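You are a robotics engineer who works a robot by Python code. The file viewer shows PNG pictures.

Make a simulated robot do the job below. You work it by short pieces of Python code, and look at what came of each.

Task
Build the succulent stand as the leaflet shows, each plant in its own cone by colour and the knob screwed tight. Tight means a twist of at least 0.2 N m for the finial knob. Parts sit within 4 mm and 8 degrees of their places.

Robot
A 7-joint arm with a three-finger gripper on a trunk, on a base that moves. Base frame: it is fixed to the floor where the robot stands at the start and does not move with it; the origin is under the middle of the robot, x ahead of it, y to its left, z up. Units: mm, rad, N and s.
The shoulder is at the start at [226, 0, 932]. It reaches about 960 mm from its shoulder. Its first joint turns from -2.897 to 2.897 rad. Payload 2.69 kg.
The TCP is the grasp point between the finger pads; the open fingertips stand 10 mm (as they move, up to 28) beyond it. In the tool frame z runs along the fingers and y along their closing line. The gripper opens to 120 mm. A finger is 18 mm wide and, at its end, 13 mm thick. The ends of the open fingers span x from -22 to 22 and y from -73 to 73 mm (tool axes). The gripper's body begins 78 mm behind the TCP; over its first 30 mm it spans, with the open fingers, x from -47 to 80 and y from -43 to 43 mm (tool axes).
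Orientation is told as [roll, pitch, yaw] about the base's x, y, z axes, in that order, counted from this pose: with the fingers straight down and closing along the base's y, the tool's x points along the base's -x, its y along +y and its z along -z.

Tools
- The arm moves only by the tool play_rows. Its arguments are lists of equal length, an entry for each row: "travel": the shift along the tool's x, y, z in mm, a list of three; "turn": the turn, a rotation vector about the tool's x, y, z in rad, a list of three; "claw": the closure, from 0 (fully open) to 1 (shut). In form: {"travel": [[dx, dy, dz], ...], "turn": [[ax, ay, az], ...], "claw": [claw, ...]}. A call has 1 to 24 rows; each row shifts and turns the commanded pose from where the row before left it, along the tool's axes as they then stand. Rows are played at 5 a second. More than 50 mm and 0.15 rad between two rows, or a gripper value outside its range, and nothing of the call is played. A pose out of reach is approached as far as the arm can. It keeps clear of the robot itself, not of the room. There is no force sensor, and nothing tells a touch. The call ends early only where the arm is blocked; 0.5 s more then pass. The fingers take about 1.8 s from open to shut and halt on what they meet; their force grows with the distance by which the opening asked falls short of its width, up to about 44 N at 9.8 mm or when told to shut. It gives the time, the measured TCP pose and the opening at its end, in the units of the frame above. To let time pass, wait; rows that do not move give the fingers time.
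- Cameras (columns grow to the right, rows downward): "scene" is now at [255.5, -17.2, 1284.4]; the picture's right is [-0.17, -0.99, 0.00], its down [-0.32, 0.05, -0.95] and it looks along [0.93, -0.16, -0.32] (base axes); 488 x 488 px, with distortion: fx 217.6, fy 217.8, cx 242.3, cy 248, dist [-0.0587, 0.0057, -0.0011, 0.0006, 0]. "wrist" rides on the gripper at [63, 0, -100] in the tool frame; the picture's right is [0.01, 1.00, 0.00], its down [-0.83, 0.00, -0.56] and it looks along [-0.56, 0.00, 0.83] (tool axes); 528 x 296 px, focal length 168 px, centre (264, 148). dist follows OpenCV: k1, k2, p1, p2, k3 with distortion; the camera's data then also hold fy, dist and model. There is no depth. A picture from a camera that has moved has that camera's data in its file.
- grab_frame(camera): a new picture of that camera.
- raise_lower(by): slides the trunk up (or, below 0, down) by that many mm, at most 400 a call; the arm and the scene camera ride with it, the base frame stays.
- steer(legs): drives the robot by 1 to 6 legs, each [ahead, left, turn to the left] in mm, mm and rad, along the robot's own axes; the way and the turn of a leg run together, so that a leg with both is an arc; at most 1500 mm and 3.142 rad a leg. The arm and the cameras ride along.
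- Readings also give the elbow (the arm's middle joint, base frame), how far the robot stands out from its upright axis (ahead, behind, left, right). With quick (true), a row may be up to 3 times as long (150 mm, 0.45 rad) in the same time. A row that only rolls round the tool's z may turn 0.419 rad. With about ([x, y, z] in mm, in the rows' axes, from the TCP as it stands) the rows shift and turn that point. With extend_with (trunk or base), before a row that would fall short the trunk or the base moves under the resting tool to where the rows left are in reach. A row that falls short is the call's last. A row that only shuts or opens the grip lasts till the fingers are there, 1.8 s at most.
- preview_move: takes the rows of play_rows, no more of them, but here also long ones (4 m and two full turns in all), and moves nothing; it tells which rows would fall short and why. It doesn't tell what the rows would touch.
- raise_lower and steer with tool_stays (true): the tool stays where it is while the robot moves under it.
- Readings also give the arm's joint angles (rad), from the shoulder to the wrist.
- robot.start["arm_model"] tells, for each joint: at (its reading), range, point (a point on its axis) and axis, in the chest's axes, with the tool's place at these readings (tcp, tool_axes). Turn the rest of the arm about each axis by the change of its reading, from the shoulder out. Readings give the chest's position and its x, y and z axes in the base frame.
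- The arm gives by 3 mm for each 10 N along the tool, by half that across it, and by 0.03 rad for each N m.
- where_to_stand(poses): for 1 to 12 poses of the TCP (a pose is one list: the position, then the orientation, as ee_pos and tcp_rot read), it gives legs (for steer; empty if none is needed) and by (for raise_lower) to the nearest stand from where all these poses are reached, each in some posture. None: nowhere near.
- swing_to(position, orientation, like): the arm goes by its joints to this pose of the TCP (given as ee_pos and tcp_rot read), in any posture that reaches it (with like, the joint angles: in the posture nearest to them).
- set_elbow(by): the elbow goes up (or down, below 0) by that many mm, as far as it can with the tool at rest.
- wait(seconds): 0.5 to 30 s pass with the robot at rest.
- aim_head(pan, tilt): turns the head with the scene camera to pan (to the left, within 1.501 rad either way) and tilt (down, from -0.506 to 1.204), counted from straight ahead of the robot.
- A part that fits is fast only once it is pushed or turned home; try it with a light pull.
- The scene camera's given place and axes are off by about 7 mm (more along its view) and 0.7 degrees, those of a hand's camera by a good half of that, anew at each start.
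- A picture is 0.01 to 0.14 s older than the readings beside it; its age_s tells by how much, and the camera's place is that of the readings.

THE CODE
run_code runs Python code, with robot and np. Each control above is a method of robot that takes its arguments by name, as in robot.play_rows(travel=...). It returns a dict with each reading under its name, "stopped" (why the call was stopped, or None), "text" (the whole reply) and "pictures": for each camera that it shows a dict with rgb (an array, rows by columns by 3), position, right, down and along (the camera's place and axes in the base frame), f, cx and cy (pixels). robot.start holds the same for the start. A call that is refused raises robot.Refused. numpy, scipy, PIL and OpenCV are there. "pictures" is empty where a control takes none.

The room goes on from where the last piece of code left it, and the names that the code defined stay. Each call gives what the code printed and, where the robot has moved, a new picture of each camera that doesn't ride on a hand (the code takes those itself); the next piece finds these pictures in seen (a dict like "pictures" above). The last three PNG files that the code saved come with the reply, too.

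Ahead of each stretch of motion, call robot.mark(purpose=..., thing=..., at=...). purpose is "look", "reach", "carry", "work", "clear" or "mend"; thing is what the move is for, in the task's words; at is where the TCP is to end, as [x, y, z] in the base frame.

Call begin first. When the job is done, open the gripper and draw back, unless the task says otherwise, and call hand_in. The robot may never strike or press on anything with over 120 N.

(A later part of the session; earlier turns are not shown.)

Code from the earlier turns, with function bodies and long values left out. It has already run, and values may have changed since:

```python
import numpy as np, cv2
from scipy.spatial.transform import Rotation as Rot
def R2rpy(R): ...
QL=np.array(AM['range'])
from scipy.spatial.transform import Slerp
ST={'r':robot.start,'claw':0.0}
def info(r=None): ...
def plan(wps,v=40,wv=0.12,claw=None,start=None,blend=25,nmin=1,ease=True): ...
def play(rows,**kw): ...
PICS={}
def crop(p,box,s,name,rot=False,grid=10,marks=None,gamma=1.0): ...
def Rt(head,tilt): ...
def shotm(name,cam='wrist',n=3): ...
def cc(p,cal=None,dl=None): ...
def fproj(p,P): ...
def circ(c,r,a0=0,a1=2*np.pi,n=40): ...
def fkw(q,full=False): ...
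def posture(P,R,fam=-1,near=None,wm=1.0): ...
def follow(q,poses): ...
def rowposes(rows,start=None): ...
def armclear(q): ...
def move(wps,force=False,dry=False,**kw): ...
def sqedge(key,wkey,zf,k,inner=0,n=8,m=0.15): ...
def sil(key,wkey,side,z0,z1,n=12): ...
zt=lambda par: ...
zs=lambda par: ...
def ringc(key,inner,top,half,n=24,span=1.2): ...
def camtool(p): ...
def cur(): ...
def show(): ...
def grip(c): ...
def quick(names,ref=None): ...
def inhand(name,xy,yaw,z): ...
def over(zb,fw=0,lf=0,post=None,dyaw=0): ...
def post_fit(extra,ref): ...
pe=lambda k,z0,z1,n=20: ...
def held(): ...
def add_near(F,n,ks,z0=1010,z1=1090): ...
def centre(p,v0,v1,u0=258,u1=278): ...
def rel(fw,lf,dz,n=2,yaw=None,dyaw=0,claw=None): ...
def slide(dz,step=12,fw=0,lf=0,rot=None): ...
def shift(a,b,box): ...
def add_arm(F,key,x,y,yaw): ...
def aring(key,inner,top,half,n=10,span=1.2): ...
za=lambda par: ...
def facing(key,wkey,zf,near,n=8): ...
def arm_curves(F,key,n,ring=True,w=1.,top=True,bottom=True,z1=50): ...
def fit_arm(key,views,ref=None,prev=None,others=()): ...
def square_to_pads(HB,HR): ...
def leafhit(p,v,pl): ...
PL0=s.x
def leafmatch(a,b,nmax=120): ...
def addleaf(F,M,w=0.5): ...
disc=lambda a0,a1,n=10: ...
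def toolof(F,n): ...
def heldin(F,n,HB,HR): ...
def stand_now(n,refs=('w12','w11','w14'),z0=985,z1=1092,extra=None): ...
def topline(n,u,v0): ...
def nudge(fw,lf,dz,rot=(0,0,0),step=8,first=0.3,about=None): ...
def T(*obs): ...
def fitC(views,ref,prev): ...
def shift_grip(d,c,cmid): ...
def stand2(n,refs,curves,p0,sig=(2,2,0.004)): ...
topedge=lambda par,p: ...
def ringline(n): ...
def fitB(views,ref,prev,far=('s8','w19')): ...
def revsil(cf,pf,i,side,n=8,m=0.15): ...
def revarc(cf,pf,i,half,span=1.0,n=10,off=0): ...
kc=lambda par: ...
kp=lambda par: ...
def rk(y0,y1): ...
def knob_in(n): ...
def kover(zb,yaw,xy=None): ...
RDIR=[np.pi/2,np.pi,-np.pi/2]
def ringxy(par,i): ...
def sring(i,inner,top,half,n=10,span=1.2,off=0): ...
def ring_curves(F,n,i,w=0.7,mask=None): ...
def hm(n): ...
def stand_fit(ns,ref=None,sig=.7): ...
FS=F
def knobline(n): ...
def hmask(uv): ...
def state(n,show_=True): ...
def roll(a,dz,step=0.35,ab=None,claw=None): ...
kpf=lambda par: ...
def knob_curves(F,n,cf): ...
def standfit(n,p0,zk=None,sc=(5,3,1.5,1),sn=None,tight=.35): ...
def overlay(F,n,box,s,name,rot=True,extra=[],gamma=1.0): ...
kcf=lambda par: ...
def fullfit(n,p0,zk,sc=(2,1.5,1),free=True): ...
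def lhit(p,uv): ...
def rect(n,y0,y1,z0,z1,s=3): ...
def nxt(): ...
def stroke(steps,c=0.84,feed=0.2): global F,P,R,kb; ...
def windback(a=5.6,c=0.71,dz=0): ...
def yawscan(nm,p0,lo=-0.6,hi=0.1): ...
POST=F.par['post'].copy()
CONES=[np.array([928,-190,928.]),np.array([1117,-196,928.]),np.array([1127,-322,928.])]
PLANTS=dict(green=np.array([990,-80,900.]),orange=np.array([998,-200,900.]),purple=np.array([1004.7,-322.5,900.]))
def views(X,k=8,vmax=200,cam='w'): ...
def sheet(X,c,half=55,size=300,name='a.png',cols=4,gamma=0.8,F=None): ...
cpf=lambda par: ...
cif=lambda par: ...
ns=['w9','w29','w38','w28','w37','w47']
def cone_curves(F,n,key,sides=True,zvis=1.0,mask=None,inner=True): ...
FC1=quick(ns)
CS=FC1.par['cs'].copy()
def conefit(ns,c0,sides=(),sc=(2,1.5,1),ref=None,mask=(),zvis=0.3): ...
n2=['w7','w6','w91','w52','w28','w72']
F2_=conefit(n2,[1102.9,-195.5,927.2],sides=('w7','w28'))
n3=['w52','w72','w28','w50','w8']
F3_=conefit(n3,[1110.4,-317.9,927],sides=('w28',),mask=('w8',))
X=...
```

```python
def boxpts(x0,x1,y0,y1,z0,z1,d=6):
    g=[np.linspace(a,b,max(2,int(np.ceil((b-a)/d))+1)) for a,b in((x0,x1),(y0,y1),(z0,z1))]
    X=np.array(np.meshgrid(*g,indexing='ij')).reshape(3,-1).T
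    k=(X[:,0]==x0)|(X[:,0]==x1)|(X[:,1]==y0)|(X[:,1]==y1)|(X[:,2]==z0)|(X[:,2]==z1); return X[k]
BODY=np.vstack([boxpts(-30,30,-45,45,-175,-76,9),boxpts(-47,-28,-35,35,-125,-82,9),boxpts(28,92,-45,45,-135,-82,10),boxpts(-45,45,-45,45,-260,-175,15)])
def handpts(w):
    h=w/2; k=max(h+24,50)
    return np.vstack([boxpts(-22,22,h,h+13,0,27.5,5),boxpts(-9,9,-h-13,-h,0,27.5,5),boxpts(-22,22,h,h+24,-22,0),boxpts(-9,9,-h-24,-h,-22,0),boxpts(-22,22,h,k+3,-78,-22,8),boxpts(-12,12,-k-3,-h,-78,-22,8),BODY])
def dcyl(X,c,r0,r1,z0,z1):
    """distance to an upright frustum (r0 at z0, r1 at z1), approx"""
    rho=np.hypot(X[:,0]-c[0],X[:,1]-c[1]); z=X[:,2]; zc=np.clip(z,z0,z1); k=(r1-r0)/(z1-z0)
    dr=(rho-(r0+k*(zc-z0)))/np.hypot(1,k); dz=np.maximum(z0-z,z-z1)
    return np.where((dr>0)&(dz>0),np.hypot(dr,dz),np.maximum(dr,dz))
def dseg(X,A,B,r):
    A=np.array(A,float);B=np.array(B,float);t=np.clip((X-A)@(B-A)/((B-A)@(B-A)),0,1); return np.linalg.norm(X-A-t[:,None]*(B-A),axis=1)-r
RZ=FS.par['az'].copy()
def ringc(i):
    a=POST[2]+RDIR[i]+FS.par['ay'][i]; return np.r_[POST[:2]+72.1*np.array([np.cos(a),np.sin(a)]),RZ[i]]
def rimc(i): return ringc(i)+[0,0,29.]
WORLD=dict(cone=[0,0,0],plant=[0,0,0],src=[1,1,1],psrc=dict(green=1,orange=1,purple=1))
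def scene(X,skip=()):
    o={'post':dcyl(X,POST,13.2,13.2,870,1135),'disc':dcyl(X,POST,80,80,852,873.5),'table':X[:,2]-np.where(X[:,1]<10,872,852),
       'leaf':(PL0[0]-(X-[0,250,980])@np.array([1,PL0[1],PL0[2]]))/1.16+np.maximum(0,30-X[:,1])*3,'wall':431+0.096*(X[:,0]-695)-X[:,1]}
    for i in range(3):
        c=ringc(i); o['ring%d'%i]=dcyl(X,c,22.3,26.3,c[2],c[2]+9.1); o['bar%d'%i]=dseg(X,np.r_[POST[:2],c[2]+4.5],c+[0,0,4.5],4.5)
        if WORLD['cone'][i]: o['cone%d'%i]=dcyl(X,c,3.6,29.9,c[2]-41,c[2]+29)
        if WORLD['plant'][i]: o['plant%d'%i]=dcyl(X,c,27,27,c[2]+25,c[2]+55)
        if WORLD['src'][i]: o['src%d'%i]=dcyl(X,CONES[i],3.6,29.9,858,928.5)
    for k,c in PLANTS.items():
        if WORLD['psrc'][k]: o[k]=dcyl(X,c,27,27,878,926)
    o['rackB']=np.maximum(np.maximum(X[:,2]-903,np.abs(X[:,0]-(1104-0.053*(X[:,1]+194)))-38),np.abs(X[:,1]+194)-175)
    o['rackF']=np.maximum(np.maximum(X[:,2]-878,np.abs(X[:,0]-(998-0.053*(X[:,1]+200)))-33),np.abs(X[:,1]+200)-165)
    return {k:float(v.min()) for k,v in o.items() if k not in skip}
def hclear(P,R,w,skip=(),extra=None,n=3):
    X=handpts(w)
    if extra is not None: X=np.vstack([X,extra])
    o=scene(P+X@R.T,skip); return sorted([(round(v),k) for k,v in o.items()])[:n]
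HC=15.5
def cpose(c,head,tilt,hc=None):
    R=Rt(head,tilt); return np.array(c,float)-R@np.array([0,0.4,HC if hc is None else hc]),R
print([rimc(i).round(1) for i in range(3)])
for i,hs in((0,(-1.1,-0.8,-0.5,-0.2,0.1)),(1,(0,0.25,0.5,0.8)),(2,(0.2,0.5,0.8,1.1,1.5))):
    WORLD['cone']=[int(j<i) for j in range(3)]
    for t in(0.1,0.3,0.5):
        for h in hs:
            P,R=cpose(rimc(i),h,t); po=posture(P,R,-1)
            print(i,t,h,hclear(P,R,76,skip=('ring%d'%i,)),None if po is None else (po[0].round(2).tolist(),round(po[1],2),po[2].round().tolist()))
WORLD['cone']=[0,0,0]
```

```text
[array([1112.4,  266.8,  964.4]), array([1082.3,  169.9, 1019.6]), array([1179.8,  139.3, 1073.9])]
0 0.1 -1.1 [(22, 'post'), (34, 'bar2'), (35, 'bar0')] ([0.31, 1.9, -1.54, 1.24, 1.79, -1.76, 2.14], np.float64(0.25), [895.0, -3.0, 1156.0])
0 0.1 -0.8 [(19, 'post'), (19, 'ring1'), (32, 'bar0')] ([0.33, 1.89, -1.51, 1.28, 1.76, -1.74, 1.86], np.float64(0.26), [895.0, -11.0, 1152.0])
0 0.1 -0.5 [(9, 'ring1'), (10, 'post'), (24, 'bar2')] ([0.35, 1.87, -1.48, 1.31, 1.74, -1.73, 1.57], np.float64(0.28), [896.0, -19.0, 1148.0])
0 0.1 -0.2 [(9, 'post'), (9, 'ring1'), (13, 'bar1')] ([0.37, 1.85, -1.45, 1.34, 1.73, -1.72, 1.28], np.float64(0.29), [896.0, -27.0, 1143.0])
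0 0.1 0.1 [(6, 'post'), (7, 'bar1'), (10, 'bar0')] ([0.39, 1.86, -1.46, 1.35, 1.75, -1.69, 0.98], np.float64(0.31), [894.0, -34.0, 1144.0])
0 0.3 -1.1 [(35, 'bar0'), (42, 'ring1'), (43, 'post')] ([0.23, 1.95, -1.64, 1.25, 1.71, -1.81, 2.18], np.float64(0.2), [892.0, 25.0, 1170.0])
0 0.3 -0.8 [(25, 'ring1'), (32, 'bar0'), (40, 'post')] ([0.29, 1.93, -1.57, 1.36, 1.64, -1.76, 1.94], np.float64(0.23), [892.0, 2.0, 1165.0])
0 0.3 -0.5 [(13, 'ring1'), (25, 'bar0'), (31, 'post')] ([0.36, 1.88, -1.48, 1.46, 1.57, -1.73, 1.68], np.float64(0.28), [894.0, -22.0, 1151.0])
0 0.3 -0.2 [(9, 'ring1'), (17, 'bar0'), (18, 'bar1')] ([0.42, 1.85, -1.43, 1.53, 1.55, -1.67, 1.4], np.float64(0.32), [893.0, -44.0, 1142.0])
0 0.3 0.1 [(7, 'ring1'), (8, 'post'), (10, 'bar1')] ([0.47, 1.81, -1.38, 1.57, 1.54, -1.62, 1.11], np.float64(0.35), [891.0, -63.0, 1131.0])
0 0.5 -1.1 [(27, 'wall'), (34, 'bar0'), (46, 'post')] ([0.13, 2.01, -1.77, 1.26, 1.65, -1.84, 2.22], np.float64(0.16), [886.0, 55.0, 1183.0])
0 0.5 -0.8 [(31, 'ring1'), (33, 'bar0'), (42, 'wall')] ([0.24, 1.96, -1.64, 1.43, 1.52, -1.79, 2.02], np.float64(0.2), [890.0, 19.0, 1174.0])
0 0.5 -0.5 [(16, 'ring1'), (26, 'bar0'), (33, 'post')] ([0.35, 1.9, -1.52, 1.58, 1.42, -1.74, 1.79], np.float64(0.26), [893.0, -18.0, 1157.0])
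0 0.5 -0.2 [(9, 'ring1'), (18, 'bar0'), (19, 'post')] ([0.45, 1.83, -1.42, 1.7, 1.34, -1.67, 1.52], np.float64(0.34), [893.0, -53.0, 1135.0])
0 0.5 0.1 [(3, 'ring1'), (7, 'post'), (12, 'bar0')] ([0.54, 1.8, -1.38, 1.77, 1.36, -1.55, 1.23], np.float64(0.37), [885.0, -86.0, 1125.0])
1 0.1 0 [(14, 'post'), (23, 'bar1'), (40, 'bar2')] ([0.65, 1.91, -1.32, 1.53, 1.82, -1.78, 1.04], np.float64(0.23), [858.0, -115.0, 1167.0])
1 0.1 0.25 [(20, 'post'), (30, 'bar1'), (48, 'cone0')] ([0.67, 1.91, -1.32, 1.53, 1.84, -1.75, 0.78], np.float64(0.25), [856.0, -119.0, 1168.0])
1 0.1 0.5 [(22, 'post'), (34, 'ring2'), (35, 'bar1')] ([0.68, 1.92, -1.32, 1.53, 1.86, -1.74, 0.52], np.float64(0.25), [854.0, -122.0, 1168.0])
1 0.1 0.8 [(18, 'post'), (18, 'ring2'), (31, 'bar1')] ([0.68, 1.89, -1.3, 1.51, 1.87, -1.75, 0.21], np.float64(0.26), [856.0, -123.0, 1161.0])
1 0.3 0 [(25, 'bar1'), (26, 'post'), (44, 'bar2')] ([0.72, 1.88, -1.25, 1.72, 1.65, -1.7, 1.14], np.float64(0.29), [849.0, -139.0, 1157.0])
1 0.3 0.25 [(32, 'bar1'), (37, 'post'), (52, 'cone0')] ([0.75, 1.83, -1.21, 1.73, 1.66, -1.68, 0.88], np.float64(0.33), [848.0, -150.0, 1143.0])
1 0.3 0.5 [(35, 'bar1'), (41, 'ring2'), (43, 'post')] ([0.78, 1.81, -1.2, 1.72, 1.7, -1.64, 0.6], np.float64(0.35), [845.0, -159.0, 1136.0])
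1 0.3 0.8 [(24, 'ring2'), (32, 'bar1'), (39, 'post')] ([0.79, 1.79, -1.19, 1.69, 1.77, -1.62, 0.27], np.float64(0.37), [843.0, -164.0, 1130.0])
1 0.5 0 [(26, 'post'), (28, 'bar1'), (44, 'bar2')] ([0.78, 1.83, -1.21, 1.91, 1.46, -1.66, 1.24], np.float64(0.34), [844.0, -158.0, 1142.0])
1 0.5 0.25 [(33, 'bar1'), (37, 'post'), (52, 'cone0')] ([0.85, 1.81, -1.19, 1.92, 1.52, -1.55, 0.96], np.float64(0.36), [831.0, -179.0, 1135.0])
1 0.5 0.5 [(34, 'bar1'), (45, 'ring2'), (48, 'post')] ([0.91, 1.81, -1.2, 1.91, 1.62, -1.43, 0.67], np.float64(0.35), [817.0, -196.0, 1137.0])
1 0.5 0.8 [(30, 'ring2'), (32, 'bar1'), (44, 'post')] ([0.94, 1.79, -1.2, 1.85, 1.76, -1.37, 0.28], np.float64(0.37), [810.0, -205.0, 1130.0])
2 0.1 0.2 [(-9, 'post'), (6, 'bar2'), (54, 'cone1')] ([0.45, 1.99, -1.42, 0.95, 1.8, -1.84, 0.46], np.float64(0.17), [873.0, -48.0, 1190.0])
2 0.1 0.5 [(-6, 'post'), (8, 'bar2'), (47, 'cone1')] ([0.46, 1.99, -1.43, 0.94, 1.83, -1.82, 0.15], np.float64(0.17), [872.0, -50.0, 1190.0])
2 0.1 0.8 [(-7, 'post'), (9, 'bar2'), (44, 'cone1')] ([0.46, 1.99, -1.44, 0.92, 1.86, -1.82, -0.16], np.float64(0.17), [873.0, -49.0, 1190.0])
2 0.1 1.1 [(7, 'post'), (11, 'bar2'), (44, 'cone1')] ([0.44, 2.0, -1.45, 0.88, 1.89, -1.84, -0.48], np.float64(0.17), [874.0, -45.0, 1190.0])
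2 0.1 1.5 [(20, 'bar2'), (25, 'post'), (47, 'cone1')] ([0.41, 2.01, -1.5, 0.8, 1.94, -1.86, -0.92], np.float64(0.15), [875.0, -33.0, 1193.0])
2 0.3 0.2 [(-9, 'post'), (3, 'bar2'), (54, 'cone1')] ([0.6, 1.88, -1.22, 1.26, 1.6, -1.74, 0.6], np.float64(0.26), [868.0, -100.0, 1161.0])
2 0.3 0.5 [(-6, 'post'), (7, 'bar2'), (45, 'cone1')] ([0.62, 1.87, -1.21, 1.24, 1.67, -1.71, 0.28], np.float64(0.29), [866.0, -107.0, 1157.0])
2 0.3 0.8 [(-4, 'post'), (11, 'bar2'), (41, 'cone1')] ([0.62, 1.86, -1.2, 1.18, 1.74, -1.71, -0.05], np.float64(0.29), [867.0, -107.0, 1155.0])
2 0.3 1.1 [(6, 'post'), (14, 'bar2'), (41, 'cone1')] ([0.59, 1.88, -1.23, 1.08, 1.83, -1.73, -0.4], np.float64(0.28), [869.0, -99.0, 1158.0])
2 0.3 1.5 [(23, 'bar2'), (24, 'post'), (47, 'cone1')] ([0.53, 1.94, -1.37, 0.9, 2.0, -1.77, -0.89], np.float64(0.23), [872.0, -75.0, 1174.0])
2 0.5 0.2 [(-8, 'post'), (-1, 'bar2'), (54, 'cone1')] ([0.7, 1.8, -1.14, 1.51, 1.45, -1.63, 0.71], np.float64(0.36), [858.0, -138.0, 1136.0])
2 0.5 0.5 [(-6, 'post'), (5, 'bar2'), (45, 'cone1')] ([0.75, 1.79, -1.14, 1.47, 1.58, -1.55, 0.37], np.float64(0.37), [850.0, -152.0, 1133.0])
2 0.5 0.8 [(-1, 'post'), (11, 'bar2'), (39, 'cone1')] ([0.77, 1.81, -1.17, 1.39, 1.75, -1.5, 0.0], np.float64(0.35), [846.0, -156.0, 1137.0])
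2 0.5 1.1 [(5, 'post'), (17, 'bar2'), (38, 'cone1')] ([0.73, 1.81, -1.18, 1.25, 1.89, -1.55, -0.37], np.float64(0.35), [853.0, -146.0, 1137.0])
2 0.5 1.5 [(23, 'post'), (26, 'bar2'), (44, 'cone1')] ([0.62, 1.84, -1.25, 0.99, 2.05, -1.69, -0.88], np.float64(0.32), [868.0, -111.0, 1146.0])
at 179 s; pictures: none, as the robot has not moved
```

```python
from scipy.special import comb
def bzp(ctrl,R1,c1=None,rr=(0,1),cr=(0,1),n=24,start=None,c0=None):
    """Bezier from the present pose through control points; turn and claw blend over parts of the way"""
    P0,Ra=start or cur(); C=np.array([P0]+[np.array(c,float) for c in ctrl]); m=len(C)-1; t=np.linspace(0,1,200)
    X=sum(comb(m,k)*((1-t)**(m-k)*t**k)[:,None]*C[k] for k in range(m+1)); s=np.r_[0,np.cumsum(np.linalg.norm(np.diff(X,axis=0),axis=1))]; s/=s[-1]
    sl=Slerp([0,1],Rot.from_matrix(np.array([Ra,R1]))); c0=ST['claw'] if c0 is None else c0; c1=c0 if c1 is None else c1; out=[]
    for u in np.linspace(0,1,n+1)[1:]:
        a=np.clip((u-rr[0])/(rr[1]-rr[0]),0,1); b=np.clip((u-cr[0])/(cr[1]-cr[0]),0,1)
        out.append((np.array([np.interp(u,s,X[:,k]) for k in range(3)]),sl(a).as_matrix(),c0+(c1-c0)*b))
    return out
def pathclear(wps,skip=(),extra=None,w=None,start=None):
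    P0,R0_=start or cur(); L=[(P0,R0_,ST['claw'])]+[(a[0],a[1],a[2] if len(a)>2 else ST['claw']) for a in wps]; best_={}
    for (Pa_,Ra_,ca),(Pb_,Rb_,cb) in zip(L[:-1],L[1:]):
        m=max(1,int(np.linalg.norm(Pb_-Pa_)/8)); sl=Slerp([0,1],Rot.from_matrix(np.array([Ra_,Rb_])))
        for u in np.linspace(0,1,m+1)[1:]:
            X=handpts(w or 120*(1-(ca+(cb-ca)*u)))
            if extra is not None: X=np.vstack([X,extra])
            for k,v in scene(Pa_+(Pb_-Pa_)*u+X@sl(u).as_matrix().T,skip).items(): best_[k]=min(best_.get(k,1e9),v)
    return sorted([(round(v),k) for k,v in best_.items()])[:5]
def conepts(R,hc=None):
    """held cone in tool axes (vertical at orientation R)"""
    a=np.linspace(0,6.28,16,endpoint=False); X=np.vstack([np.c_[r*np.cos(a),r*np.sin(a),np.full(16,z)] for r,z in((29.9,0),(23.3,-17.5),(16.7,-35),(10.1,-52.5),(3.6,-70))])
    return X@R+[0,0.4,HC if hc is None else hc]
def emu(seq,q=None,start=None):
    q=np.array(ST['r']['joint angles']) if q is None else q
    for name,wps in seq:
        rows=plan(wps,start=start or fkw(q)); o=follow(q,rowposes(rows,start or fkw(q))); q=o[-1][0]; start=None
        C=np.array([armclear(a) for a,e in o]); Q=np.array([a for a,e in o])
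        print(name,len(o),'clear',C.min(0).round(),'err',round(max(e for a,e in o),1),'margin',np.minimum(Q-QL[:,0],QL[:,1]-Q).min(0).round(2),'q',q.round(2),'elbow',fkw(q,True)[2][3].round())
    return q
Z=np.array([0,0,1.])
G1=cpose(CONES[0],-0.65,0.3); D1=cpose(rimc(0),-0.95,0.3); G2=cpose(CONES[1],-0.2,0.3); D2=cpose(rimc(1),0.35,0.3)
for G3,D3 in((cpose(CONES[2],0.0,0.3),cpose(rimc(2),1.6,0.3)),(cpose(CONES[2],-0.7,0.1),cpose(rimc(2),-1.085,0.1))):
    P,R=cur(); up_=lambda G,h:(G[0]+h*Z,G[1])
    emu([('g1',[(P+45*Z,R),up_(G1,60),G1]),('d1',[up_(G1,80),up_(D1,80),D1]),('g2',[up_(D1,50),(np.array([980,200,1050.]),D1[1]),up_(G2,60),G2]),('d2',[up_(G2,90),up_(D2,80),D2]),('g3',[up_(D2,50),up_(G3,60),G3]),('d3',[up_(G3,90),up_(D3,80),D3])])
    print(hclear(*D3,76,skip=('ring2',)),hclear(*G3,80,skip=('src2',)))
print(hclear(*G1,80,skip=('src0',)),hclear(*G2,80,skip=('src1',)))
```

```text
g1 16 clear [146. 125. 190.] err 3.3 margin [1.14 0.   0.92 0.35 0.85 0.   0.76] q [ 1.73  1.67 -1.24  2.21  1.57 -1.68  1.23] elbow [ 566. -324. 1087.]
d1 18 clear [120.  55.  60.] err 0.0 margin [1.14 0.08 0.93 0.38 1.04 0.15 0.94] q [ 0.26  1.97 -1.63  1.31  1.7  -1.76  2.06] elbow [ 889.   14. 1175.]
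g2 18 clear [104.  59.  60.] err 0.0 margin [1.52 0.06 0.95 0.66 0.96 0.17 0.76] q [ 1.35  1.66 -1.33  1.66  1.51 -1.56  0.61] elbow [ 700. -295. 1080.]
d2 15 clear [117.  60. 220.] err 0.0 margin [1.52 0.19 1.27 0.83 1.06 0.29 2.24] q [ 0.78  1.87 -1.25  1.73  1.72 -1.61  0.76] elbow [ 839. -156. 1157.]
g3 17 clear [ 94.  70. 220.] err 0.0 margin [1.49 0.23 1.28 0.86 1.08 0.33 2.26] q [ 1.38  1.62 -1.28  1.34  1.54 -1.56  0.06] elbow [ 690. -300. 1066.]
d3 19 clear [105. 108. 263.] err 0.0 margin [1.5  0.16 1.3  0.49 1.03 0.   1.91] q [ 0.47  1.85 -1.18  0.84  1.81 -1.89 -0.98] elbow [ 885.  -61. 1150.]
[(26, 'bar2'), (27, 'post'), (68, 'ring1')] [(8, 'rackB'), (28, 'src1'), (39, 'table')]
g1 16 clear [146. 125. 190.] err 3.3 margin [1.14 0.   0.92 0.35 0.85 0.   0.76] q [ 1.73  1.67 -1.24  2.21  1.57 -1.68  1.23] elbow [ 566. -324. 1087.]
d1 18 clear [120.  55.  60.] err 0.0 margin [1.14 0.08 0.93 0.38 1.04 0.15 0.94] q [ 0.26  1.97 -1.63  1.31  1.7  -1.76  2.06] elbow [ 889.   14. 1175.]
g2 18 clear [104.  59.  60.] err 0.0 margin [1.52 0.06 0.95 0.66 0.96 0.17 0.76] q [ 1.35  1.66 -1.33  1.66  1.51 -1.56  0.61] elbow [ 700. -295. 1080.]
d2 15 clear [117.  60. 220.] err 0.0 margin [1.52 0.19 1.27 0.83 1.06 0.29 2.24] q [ 0.78  1.87 -1.25  1.73  1.72 -1.61  0.76] elbow [ 839. -156. 1157.]
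g3 16 clear [116.  71. 220.] err 0.0 margin [1.64 0.23 1.14 0.87 1.08 0.23 2.21] q [ 1.22  1.74 -1.42  1.13  1.59 -1.7   0.71] elbow [ 739. -271. 1103.]
d3 18 clear [128.  78. 235.] err 0.0 margin [1.65 0.01 0.82 0.41 0.92 0.   1.34] q [ 0.34  2.1  -1.7   0.83  1.94 -1.84  1.67] elbow [ 868.   -9. 1215.]
[(29, 'post'), (34, 'bar2'), (72, 'ring1')] [(12, 'rackB'), (34, 'src1'), (38, 'rackF')]
[(9, 'orange'), (32, 'rackF'), (36, 'green')] [(7, 'rackB'), (32, 'src2'), (38, 'table')]
at 179 s; pictures: none, as the robot has not moved
```

```python
HC=17.
G1=cpose(CONES[0],-0.3,0.3); print(hclear(*G1,82,skip=('src0',)))
P,R=cur(); hd_=-R[:,0]; Pre=G1[0]+50*Z
wps=bzp([P+hd_*80+[0,0,25],P+[-90,-230,20],Pre+[0,10,70],Pre],G1[1],0.32,rr=(0.1,0.9),cr=(0.0,0.6),c0=0.62)
ST_=ST['claw']; ST['claw']=0.62
print(pathclear(wps)); move(wps,dry=True,v=45)
ST['claw']=ST_
```

```text
[(26, 'orange'), (34, 'rackF'), (40, 'table')]
[(9, 'post'), (36, 'src0'), (54, 'bar2'), (54, 'ring2'), (55, 'orange')]
   [ 0.3   2.13 -1.61  0.78  2.01 -1.94  2.28] 0.0 [ 861.    8. 1229.] [155. 111. 211.]
   [ 0.57  2.16 -1.49  1.05  2.03 -1.91  2.14] 0.0 [ 835.  -70. 1242.] [176. 136. 274.]
   [ 0.81  2.16 -1.37  1.3   2.02 -1.88  1.94] 0.0 [ 800. -135. 1243.] [177. 167. 322.]
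   [ 1.05  2.11 -1.25  1.52  1.98 -1.85  1.72] 0.0 [ 758. -194. 1233.] [177. 208. 369.]
   [ 1.26  2.02 -1.14  1.72  1.92 -1.82  1.49] 0.0 [ 710. -244. 1209.] [177. 255. 416.]
   [ 1.45  1.91 -1.06  1.89  1.85 -1.8   1.22] 0.0 [ 658. -285. 1173.] [177. 308. 463.]
   [ 1.62  1.76 -1.03  2.04  1.77 -1.77  0.93] 0.0 [ 601. -314. 1125.] [177. 361. 508.]
   [ 1.73  1.65 -1.09  2.14  1.68 -1.73  0.82] 0.0 [ 562. -325. 1083.] [177. 394. 537.]
   [ 1.73  1.65 -1.09  2.14  1.68 -1.73  0.82] 0.0 [ 562. -325. 1083.] [177. 394. 537.]
rows 15 clear table/post/wall [155. 111. 211.] min elbow z 1083.0 end q [ 1.73  1.65 -1.09  2.14  1.68 -1.73  0.82] err 0.0
every row is in reach
at 179 s; pictures: scene
```

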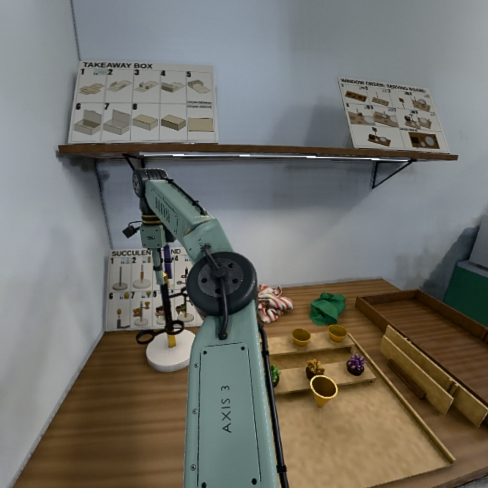

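```python
robot.mark(purpose='clear',thing='finial knob',at=cur()[0].round(1).tolist())
y0=R2rpy(cur()[1])[2]; grip(0.62); nm=nxt(); shotm(nm); F,P,R,kb=fullfit(nm,POST,1099.); print('spring back',R2rpy(cur()[1])[2]-y0)
POST=(POST+F.par['post'])/2
P,R=cur(); hd_=-R[:,0]
wps=bzp([P+hd_*80+[0,0,25],P+[-90,-230,20],Pre+[0,10,70],Pre],G1[1],0.32,rr=(0.1,0.9),cr=(0.0,0.6))
robot.mark(purpose='reach',thing='first cone',at=G1[0].round(1).tolist())
r=move(wps,v=45)
nm=nxt(); shotm(nm); crop(PICS[nm],(130,0,400,220),4,'a.png',rot=True,grid=20,marks=[(fproj(cc(PICS[nm]),circ(CONES[0],26.7)[0]),(255,0,0))]); print(nm,cur()[0],Pre)
```

```text
{'stopped': None, 'time_s': 179.9, 'ee_pos': [1145.8, 205.1, 1134.6], 'tcp_rot': [0.0, 0.005, -1.627], 'width': 45.5, 'joint angles': [0.229, 2.124, -1.627, 0.723, 2.0, -1.939, 2.279], 'elbow': [864.9, 31.5, 1225.9], 'chest position': [454.9, 24.9, 1038.4], 'robot x, y, heading': [327.2, 12.8, 0.089]}
w96 stand [1146.738  203.194    0.486] knob z [1098.42] +- [0.49] ko [-0.05 -0.02] tool [1145.1  204.9 1134.8] [ 0.001  0.003 -1.626] knob in tool [-1.73  1.65 36.35]
spring back 0.0012420674182243019
rows 15 clear table/post/wall [156. 114. 211.] min elbow z 1082.0 end q [ 1.73  1.65 -1.09  2.14  1.68 -1.73  0.82] err 0.0
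{'stopped': None, 'time_s': 183.4, 'ee_pos': [923.2, -191.5, 995.1], 'tcp_rot': [0.001, -0.3, -0.308], 'width': 81.3, 'joint angles': [1.752, 1.674, -1.098, 2.133, 1.698, -1.705, 0.815], 'elbow': [556.6, -321.1, 1092.0], 'chest position': [454.8, 24.9, 1037.6], 'robot x, y, heading': [327.2, 12.8, 0.089]}
w97 [ 922.573 -192.416  995.961] [ 924.336 -189.54   994.681]
at 183 s; pictures: scene, a.png
```

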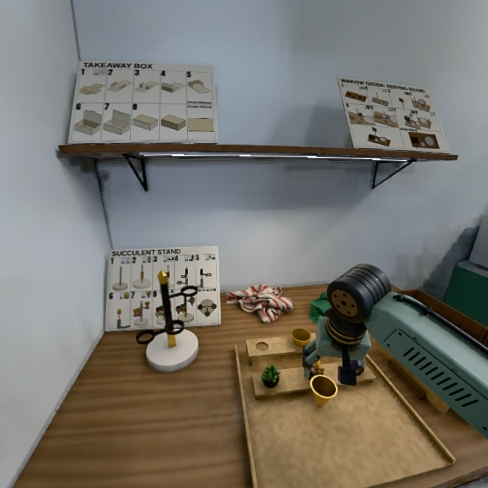

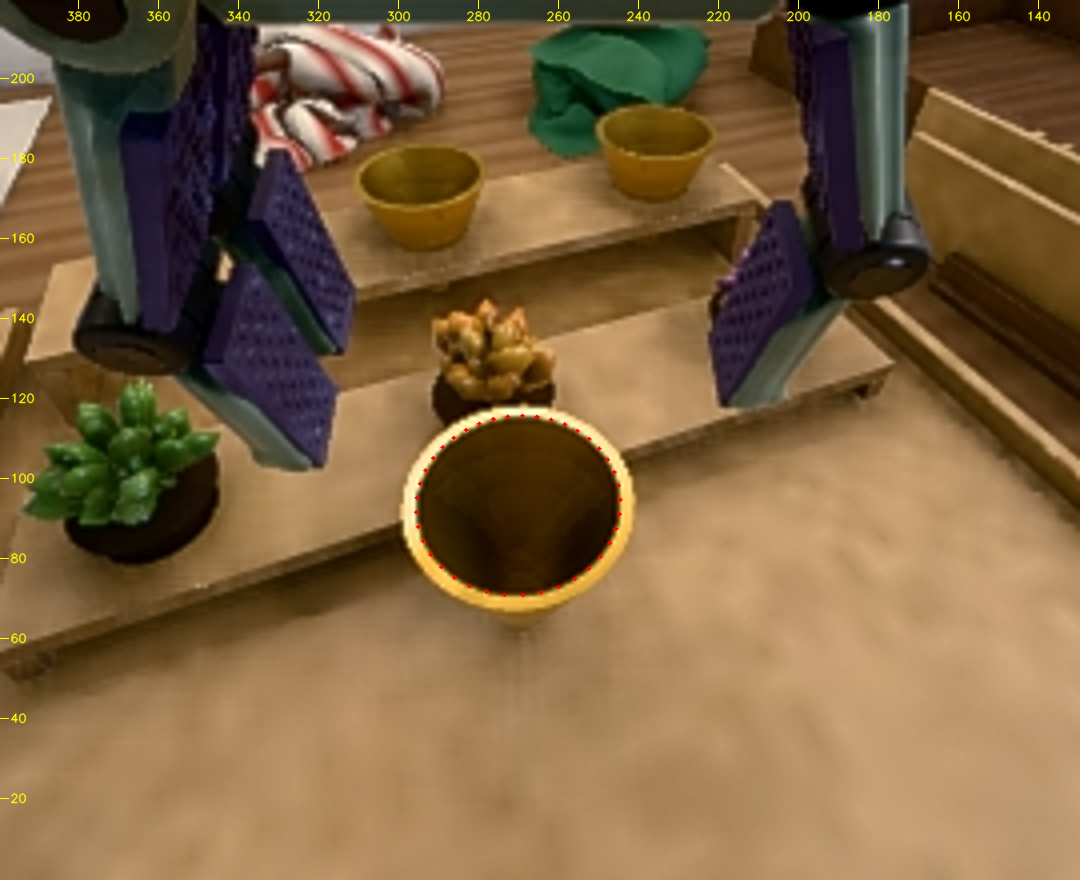

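```python
shotm('s97','scene')
def cone_in(n,c0=None,hc=None,sc=(2,1.5,1),show_=True,sides=False):
    p=cc(PICS[n]); F=quick([n],n); Pt,Rt_=camtool(PICS[n])
    F.add('c',c0 if c0 is not None else Pt+Rt_@[0,0.4,HC]); F.add('cs',CS,0.03)
    cone_curves(F,n,'c',sides=sides,zvis=0.8); F.solve(sc,show=False); c=F.par['c']; v=Rt_.T@(c-Pt)
    if show_: print(n,'cone',c.round(1),'+-',F.sd['c'].round(2),'in tool',v.round(2))
    return F,c,v
Fc,c,v=cone_in('w97',CONES[0],sides=False)
r=move([(G1[0]+0.5*(Pre-cur()[0])*[-1,-1,0],G1[1])],v=18)
nm=nxt(); shotm(nm); Fc,c,v=cone_in(nm,CONES[0]); overlay(Fc,nm,(170,60,370,210),5,'a.png')
```

```text
w97 cone [ 929.3 -190.7  927.8] +- [0.33 0.13 0.53] in tool [14.44  3.45 66.85]
rows 4 clear table/post/wall [140. 393. 538.] min elbow z 1063.0 end q [ 1.77  1.61 -1.2   2.2   1.6  -1.65  0.82] err 0.0
{'stopped': None, 'time_s': 184.7, 'ee_pos': [923.5, -189.2, 944.7], 'tcp_rot': [-0.009, -0.302, -0.297], 'width': 81.3, 'joint angles': [1.77, 1.609, -1.201, 2.208, 1.593, -1.649, 0.833], 'elbow': [550.4, -326.0, 1060.1], 'chest position': [454.9, 24.9, 1037.8], 'robot x, y, heading': [327.2, 12.8, 0.089]}
w98 cone [ 928.2 -190.   927.3] +- [0.3  0.13 0.33] in tool [-1.79  0.43 17.48]
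at 185 s; pictures: scene, a.png
```

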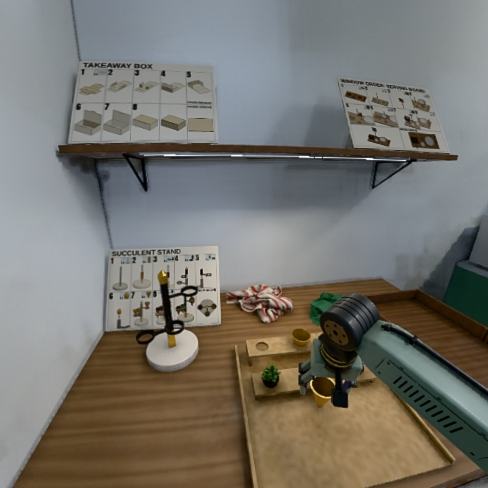

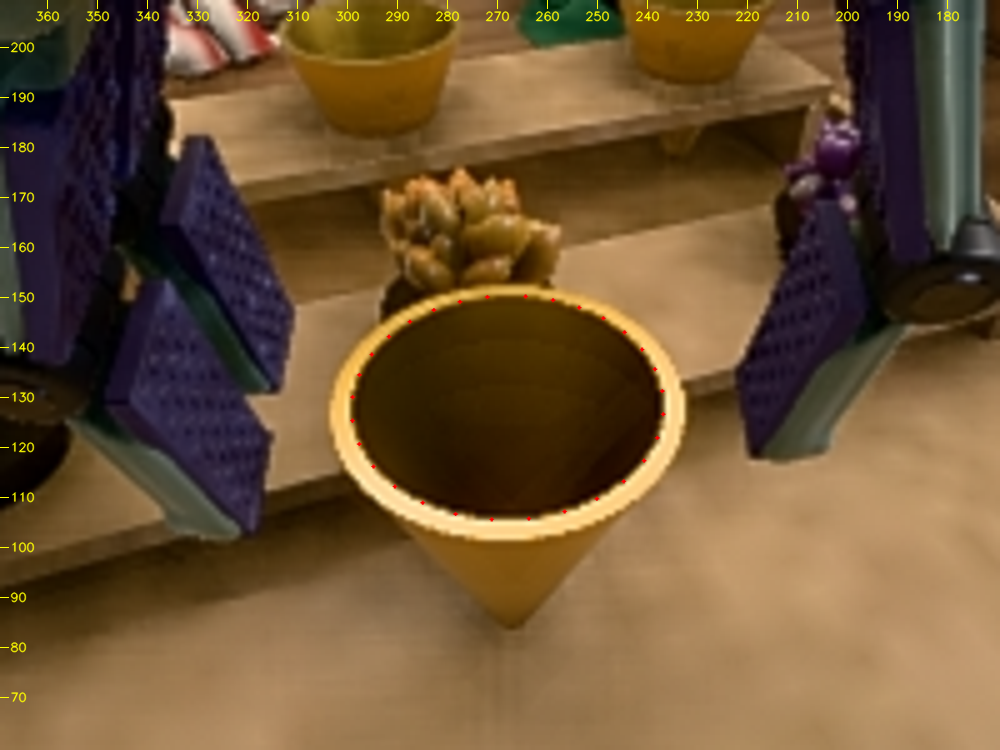

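```python
r=play(dict(travel=[[-1.0,0,0],[0,0,0]],turn=[[0,0,0]]*2,claw=[0.44,0.555])); info()
nm=nxt(); shotm(nm); Fc,c,v=cone_in(nm,CONES[0],sides=True); overlay(Fc,nm,(170,60,370,210),5,'a.png')
```

```text
{'stopped': None, 'time_s': 185.6, 'ee_pos': [926.3, -188.4, 945.0], 'tcp_rot': [-0.009, -0.302, -0.297], 'width': 58.3, 'joint angles': [1.765, 1.609, -1.203, 2.203, 1.593, -1.649, 0.833], 'elbow': [550.1, -323.5, 1065.7], 'chest position': [454.9, 24.9, 1037.8], 'robot x, y, heading': [327.2, 12.8, 0.089]}
w99 cone [ 929.6 -191.   928.8] +- [0.23 0.1  0.3 ] in tool [-0.15  0.25 17.29]
at 186 s; pictures: scene, a.png
```

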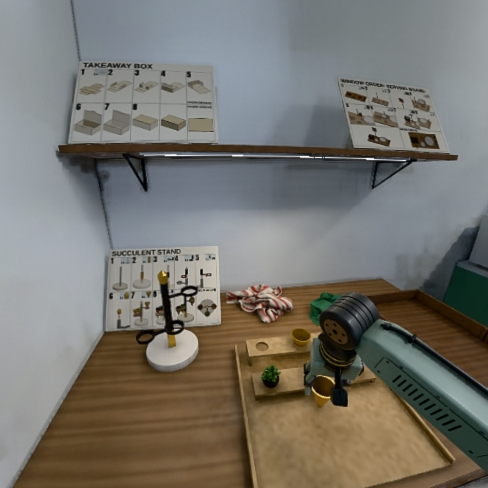

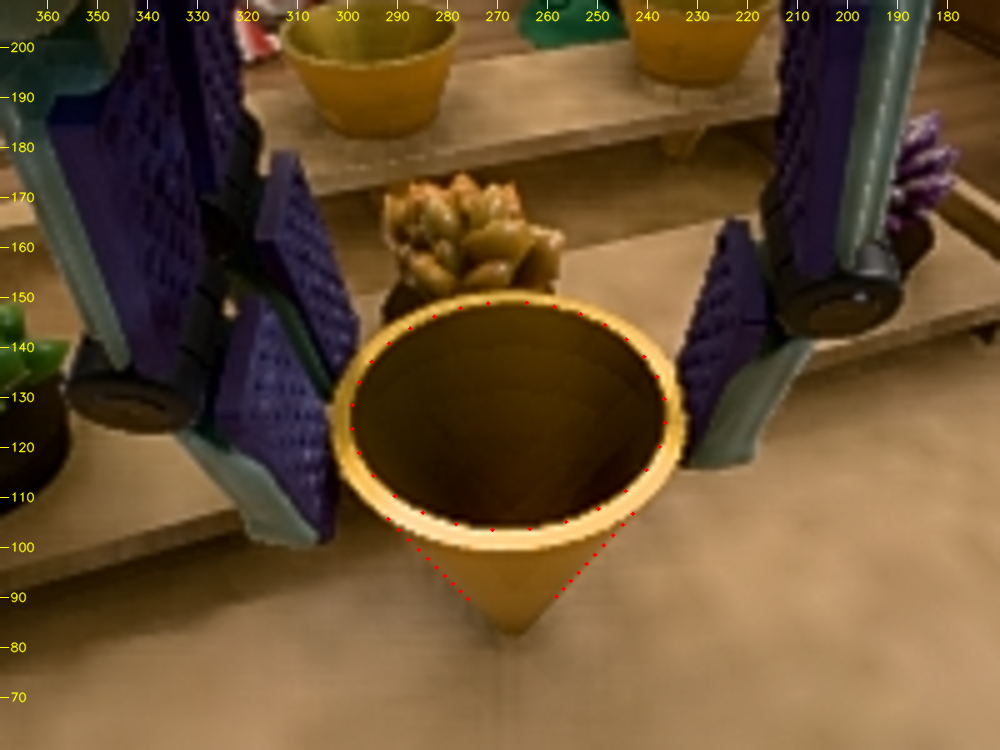

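```python
WORLD['src'][0]=0
D1=cpose(rimc(0),-0.95,0.3,17.3); PreD=D1[0]+58*Z; P,R=cur(); EX=conepts(R,17.3)
wps=bzp([P+[0,0,130],[905,30,1050],[1000,300,1075],PreD+[-25,10,25],PreD],D1[1],rr=(0.1,0.9))
print(pathclear(wps,extra=EX,w=60,skip=('table',))); print(pathclear(wps[2:],extra=EX,w=60,start=wps[1][:2])); print(np.array([w[0] for w in wps[1::2]]).round())
move(wps,dry=True,v=42)
```

```text
[(8, 'bar0'), (8, 'ring0'), (17, 'orange'), (24, 'rackF'), (29, 'post')]
[(8, 'bar0'), (8, 'ring0'), (29, 'post'), (30, 'ring1'), (32, 'rackF')]
[[ 924. -174.  991.]
 [ 924. -135. 1020.]
 [ 928.  -89. 1036.]
 [ 934.  -41. 1045.]
 [ 942.    7. 1052.]
 [ 953.   54. 1056.]
 [ 967.  101. 1059.]
 [ 983.  148. 1061.]
 [1004.  192. 1062.]
 [1031.  233. 1062.]
 [1066.  266. 1057.]
 [1109.  271. 1039.]]
   [ 1.75  1.64 -1.16  2.19  1.63 -1.67  0.84] 0.0 [ 555. -326. 1075.] [157. 390. 532.]
   [ 1.66  1.76 -1.05  2.18  1.77 -1.72  1.03] 0.0 [ 587. -315. 1124.] [177. 348. 477.]
   [ 1.5   1.91 -1.04  2.18  1.86 -1.72  1.34] 0.0 [ 638. -290. 1174.] [177. 287. 397.]
   [ 1.3   2.05 -1.09  2.13  1.93 -1.69  1.61] 0.0 [ 693. -246. 1219.] [177. 226. 315.]
   [ 1.06  2.16 -1.2   2.02  1.97 -1.69  1.84] 0.0 [ 748. -186. 1250.] [177. 172. 236.]
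   [ 0.75  2.16 -1.32  1.83  1.94 -1.76  2.02] 0.0 [ 807. -119. 1246.] [177. 130. 160.]
   [ 0.47  2.15 -1.48  1.57  1.9  -1.8   2.1 ] 0.0 [ 845.  -43. 1239.] [176. 106.  92.]
   [ 0.24  2.09 -1.62  1.25  1.81 -1.82  2.02] 0.0 [ 870.   22. 1214.] [145.  85.  56.]
   [ 0.23  2.06 -1.64  1.2   1.78 -1.81  1.98] 0.0 [ 875.   27. 1206.] [140.  72.  60.]
rows 16 clear table/post/wall [140.  72.  56.] min elbow z 1075.0 end q [ 0.23  2.06 -1.64  1.2   1.78 -1.81  1.98] err 0.0
every row is in reach
at 186 s; pictures: scene
```

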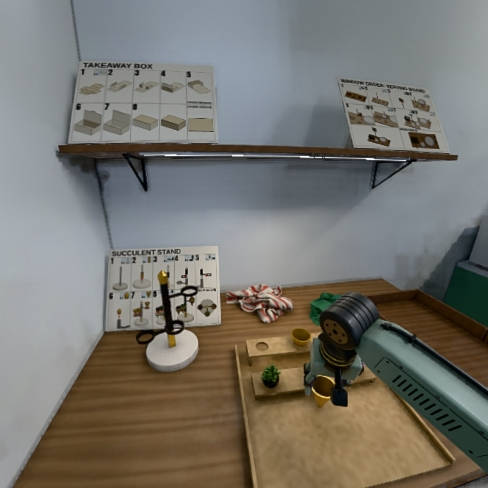

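```python
PreD=D1[0]+61*Z
wps=bzp([P+[0,0,140],[900,30,1050],[1000,305,1078],PreD+[-25,10,28],PreD],D1[1],rr=(0.1,0.9))
robot.mark(purpose='carry',thing='first cone to the left ring',at=D1[0].round(1).tolist())
r=move(wps,v=42)
nm=nxt(); shotm(nm); Fc,c,v=cone_in(nm,sides=True); p=cc(PICS[nm])
overlay(Fc,nm,(150,20,390,210),5,'a.png',extra=[circ(ringc(0)+[0,0,9.1],26.3)[0],circ(ringc(1)+[0,0,9.1],26.3)[0],circ(np.r_[POST[:2],873.4],79.6)[0]]); print(rimc(0),cur()[0],PreD,R2rpy(cur()[1]))
```

```text
rows 16 clear table/post/wall [140.  73.  56.] min elbow z 1075.0 end q [ 0.22  2.06 -1.64  1.2   1.78 -1.82  1.98] err 0.0
{'stopped': None, 'time_s': 189.3, 'ee_pos': [1107.0, 272.4, 1040.4], 'tcp_rot': [0.001, -0.299, -0.946], 'width': 58.3, 'joint angles': [0.23, 2.025, -1.571, 1.21, 1.723, -1.857, 1.991], 'elbow': [881.7, 24.5, 1196.4], 'chest position': [454.9, 24.9, 1038.0], 'robot x, y, heading': [327.2, 12.8, 0.089]}
w100 cone [1109.1  267.5 1024.8] +- [0.16 0.19 0.31] in tool [ 0.14  0.28 16.84]
[1112.659  266.833  964.403] [1106.028  271.26  1040.941] [1109.359  270.759 1041.93 ] [ 0.001 -0.298 -0.944]
at 189 s; pictures: scene, a.png
```

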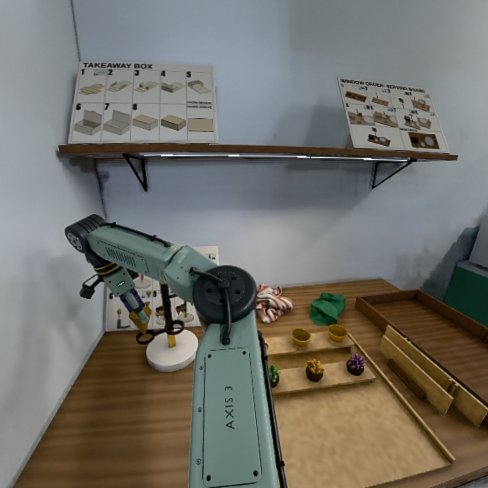

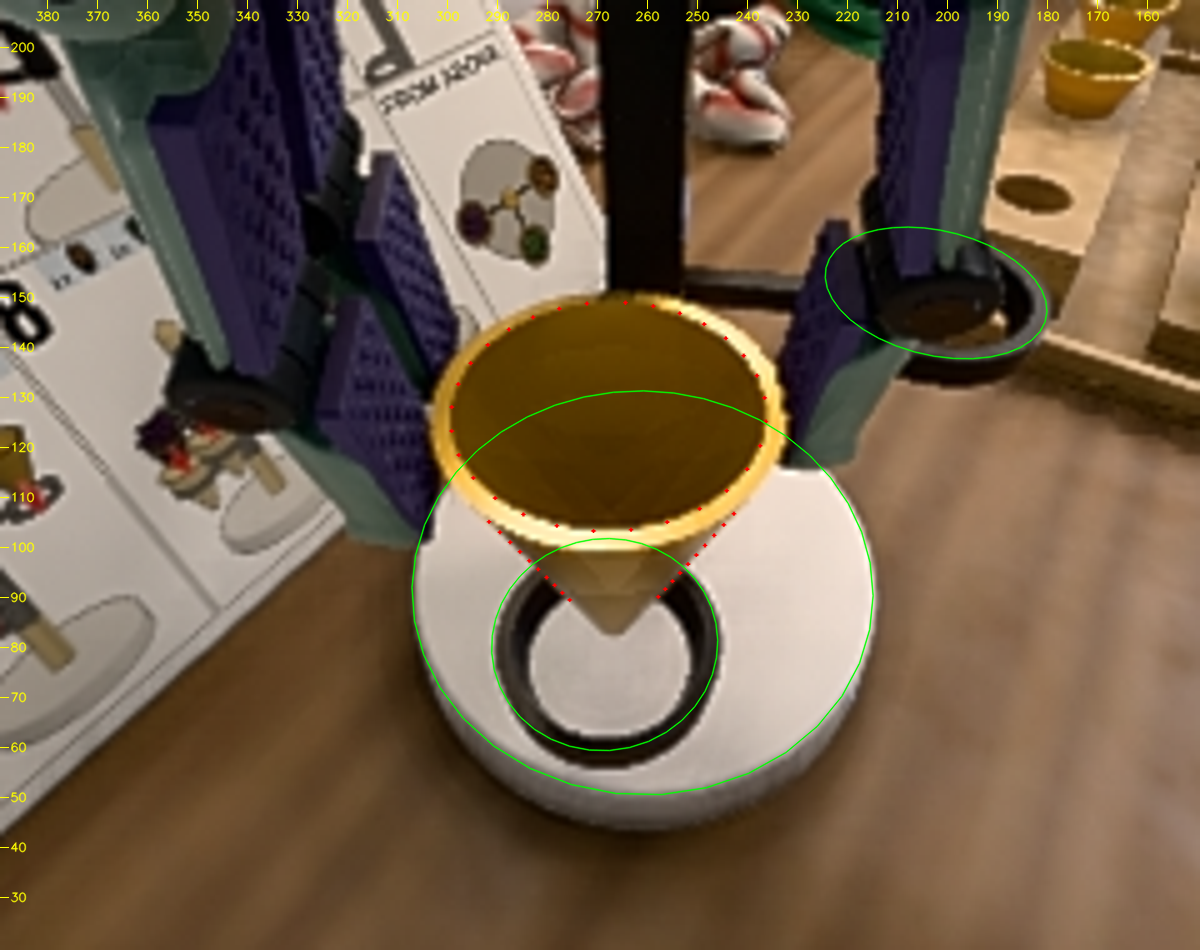

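```python
def ringfit(n,i,sc=(2,1.5,1),span=1.3):
    F=quick([n],n); F.add('rc',ringc(i),[5,5,0.6]); cf=lambda par:par['rc']
    pf=lambda par:[(22.27,0),(18.76,0),(22.75,9.13),(26.26,9.13)]
    F.curve(n,revarc(cf,pf,0,'near',0.9,14),rng=1.3,thr=10); F.curve(n,revarc(cf,pf,2,'near',0.7,10),rng=1.3,thr=10)
    for off in(1.45,-1.45): F.curve(n,revarc(cf,pf,3,'near',0.3,6,off=off),rng=1.3,thr=10)
    F.solve(sc,show=False); print('ring',i,F.par['rc'].round(1),'model',ringc(i).round(1)); return F
Fr=ringfit(nm,0); overlay(Fr,nm,(230,45,310,115),10,'b.png')
d=Fr.par['rc']+[0,0,29]-c; print(d)
P,R=cur()
r=move([(P+[d[0],d[1],d[2]*0.6],R),(P+d+4*Z,R)],v=16)
nm=nxt(); shotm(nm); Fc,c,v=cone_in(nm,sides=False); p=cc(PICS[nm])
overlay(Fc,nm,(150,20,390,210),5,'a.png',extra=[circ(ringc(0),22.3)[0],circ(ringc(1)+[0,0,9.1],26.3)[0],circ(np.r_[POST[:2],873.4],79.6)[0]]); print(rimc(0))
```

```text
ring 0 [1111.5  267.   935.3] model [1112.7  266.8  935.4]
[  2.405  -0.57  -60.479]
rows 5 clear table/post/wall [118.  57.  60.] min elbow z 1172.0 end q [ 0.26  1.96 -1.61  1.3   1.69 -1.78  2.05] err 0.0
{'stopped': None, 'time_s': 190.7, 'ee_pos': [1111.6, 272.6, 984.8], 'tcp_rot': [0.001, -0.299, -0.946], 'width': 58.3, 'joint angles': [0.258, 1.967, -1.623, 1.3, 1.7, -1.77, 2.047], 'elbow': [887.5, 17.9, 1174.6], 'chest position': [454.9, 24.9, 1037.8], 'robot x, y, heading': [327.2, 12.8, 0.089]}
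w101 cone [1113.2  266.9  969.2] +- [0.2  0.25 0.34] in tool [-0.    0.33 17.03]
[1112.659  266.833  964.403]
at 191 s; pictures: scene, b.png, a.png
```

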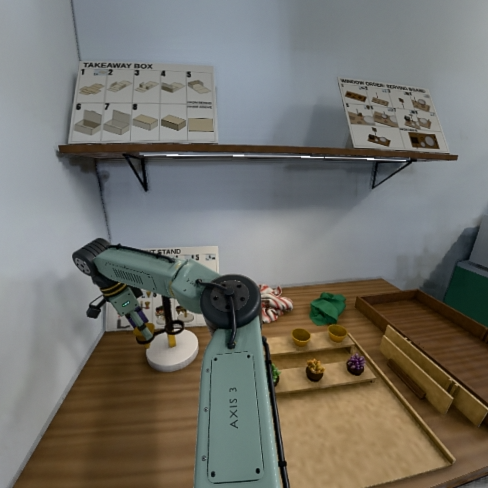

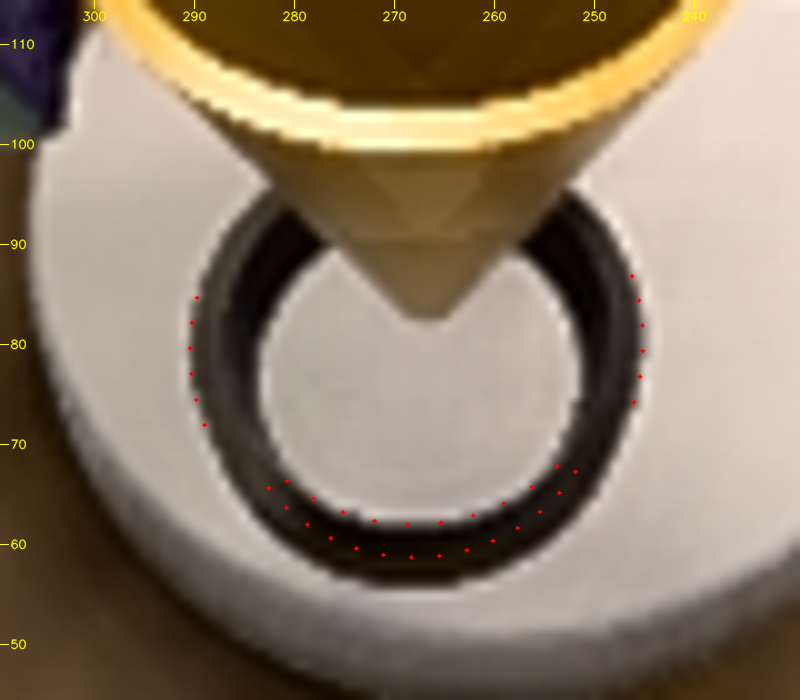

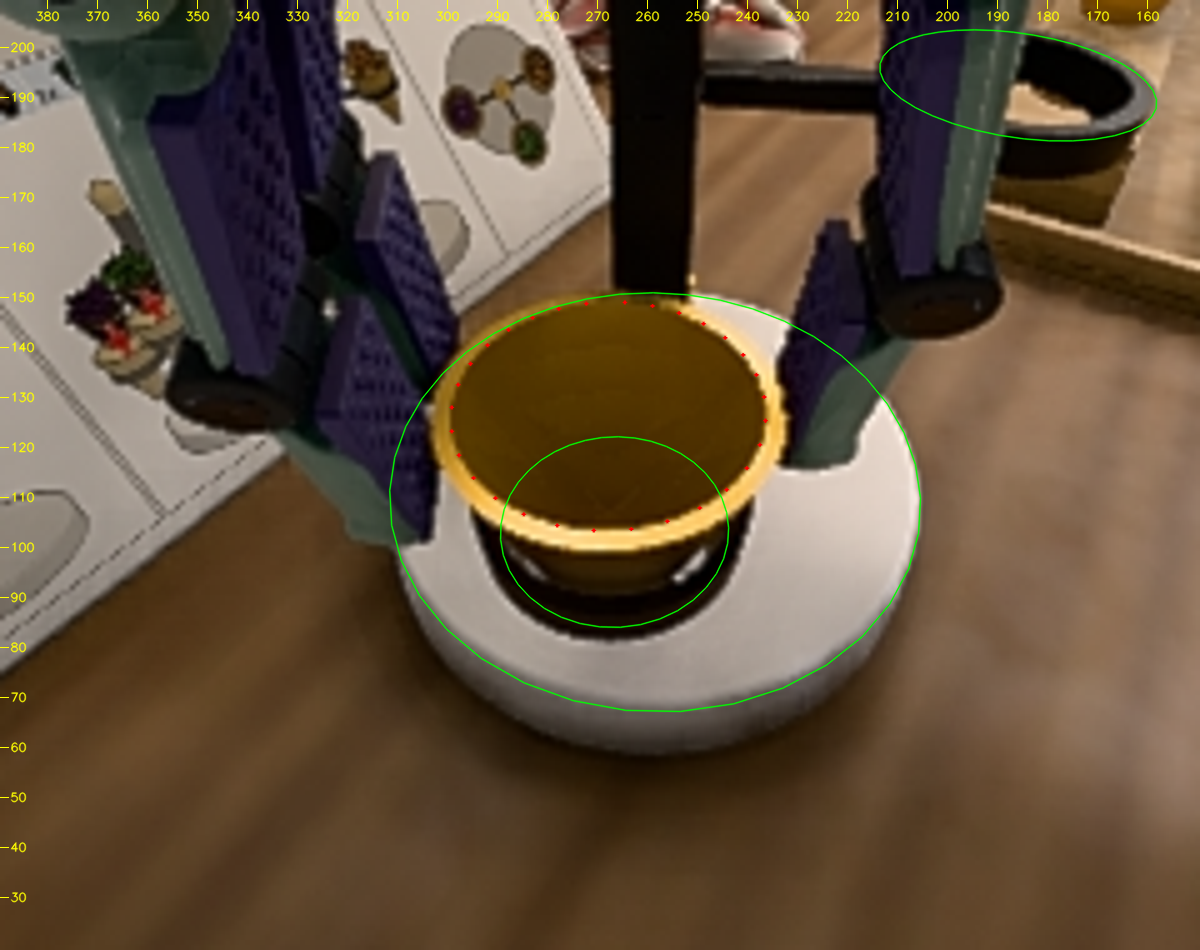

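```python
r=rel(0,0,-7.5,n=3)
nm=nxt(); shotm(nm); Fc,c,v=cone_in(nm,sides=False)
overlay(Fc,nm,(150,20,390,210),5,'a.png',extra=[circ(ringc(1)+[0,0,9.1],26.3)[0],circ(np.r_[POST[:2],873.4],79.6)[0]]); print(rimc(0))
```

```text
{'stopped': None, 'time_s': 191.5, 'ee_pos': [1110.5, 272.0, 981.3], 'tcp_rot': [0.001, -0.298, -0.944], 'width': 58.3, 'joint angles': [0.258, 1.96, -1.625, 1.304, 1.695, -1.766, 2.051], 'elbow': [890.4, 16.3, 1172.5], 'chest position': [454.5, 24.8, 1037.9], 'robot x, y, heading': [327.2, 12.8, 0.089]}
w102 cone [1111.8  267.9  964.3] +- [0.2  0.25 0.35] in tool [ 0.05  0.31 16.75]
[1112.659  266.833  964.403]
at 192 s; pictures: scene, a.png
```

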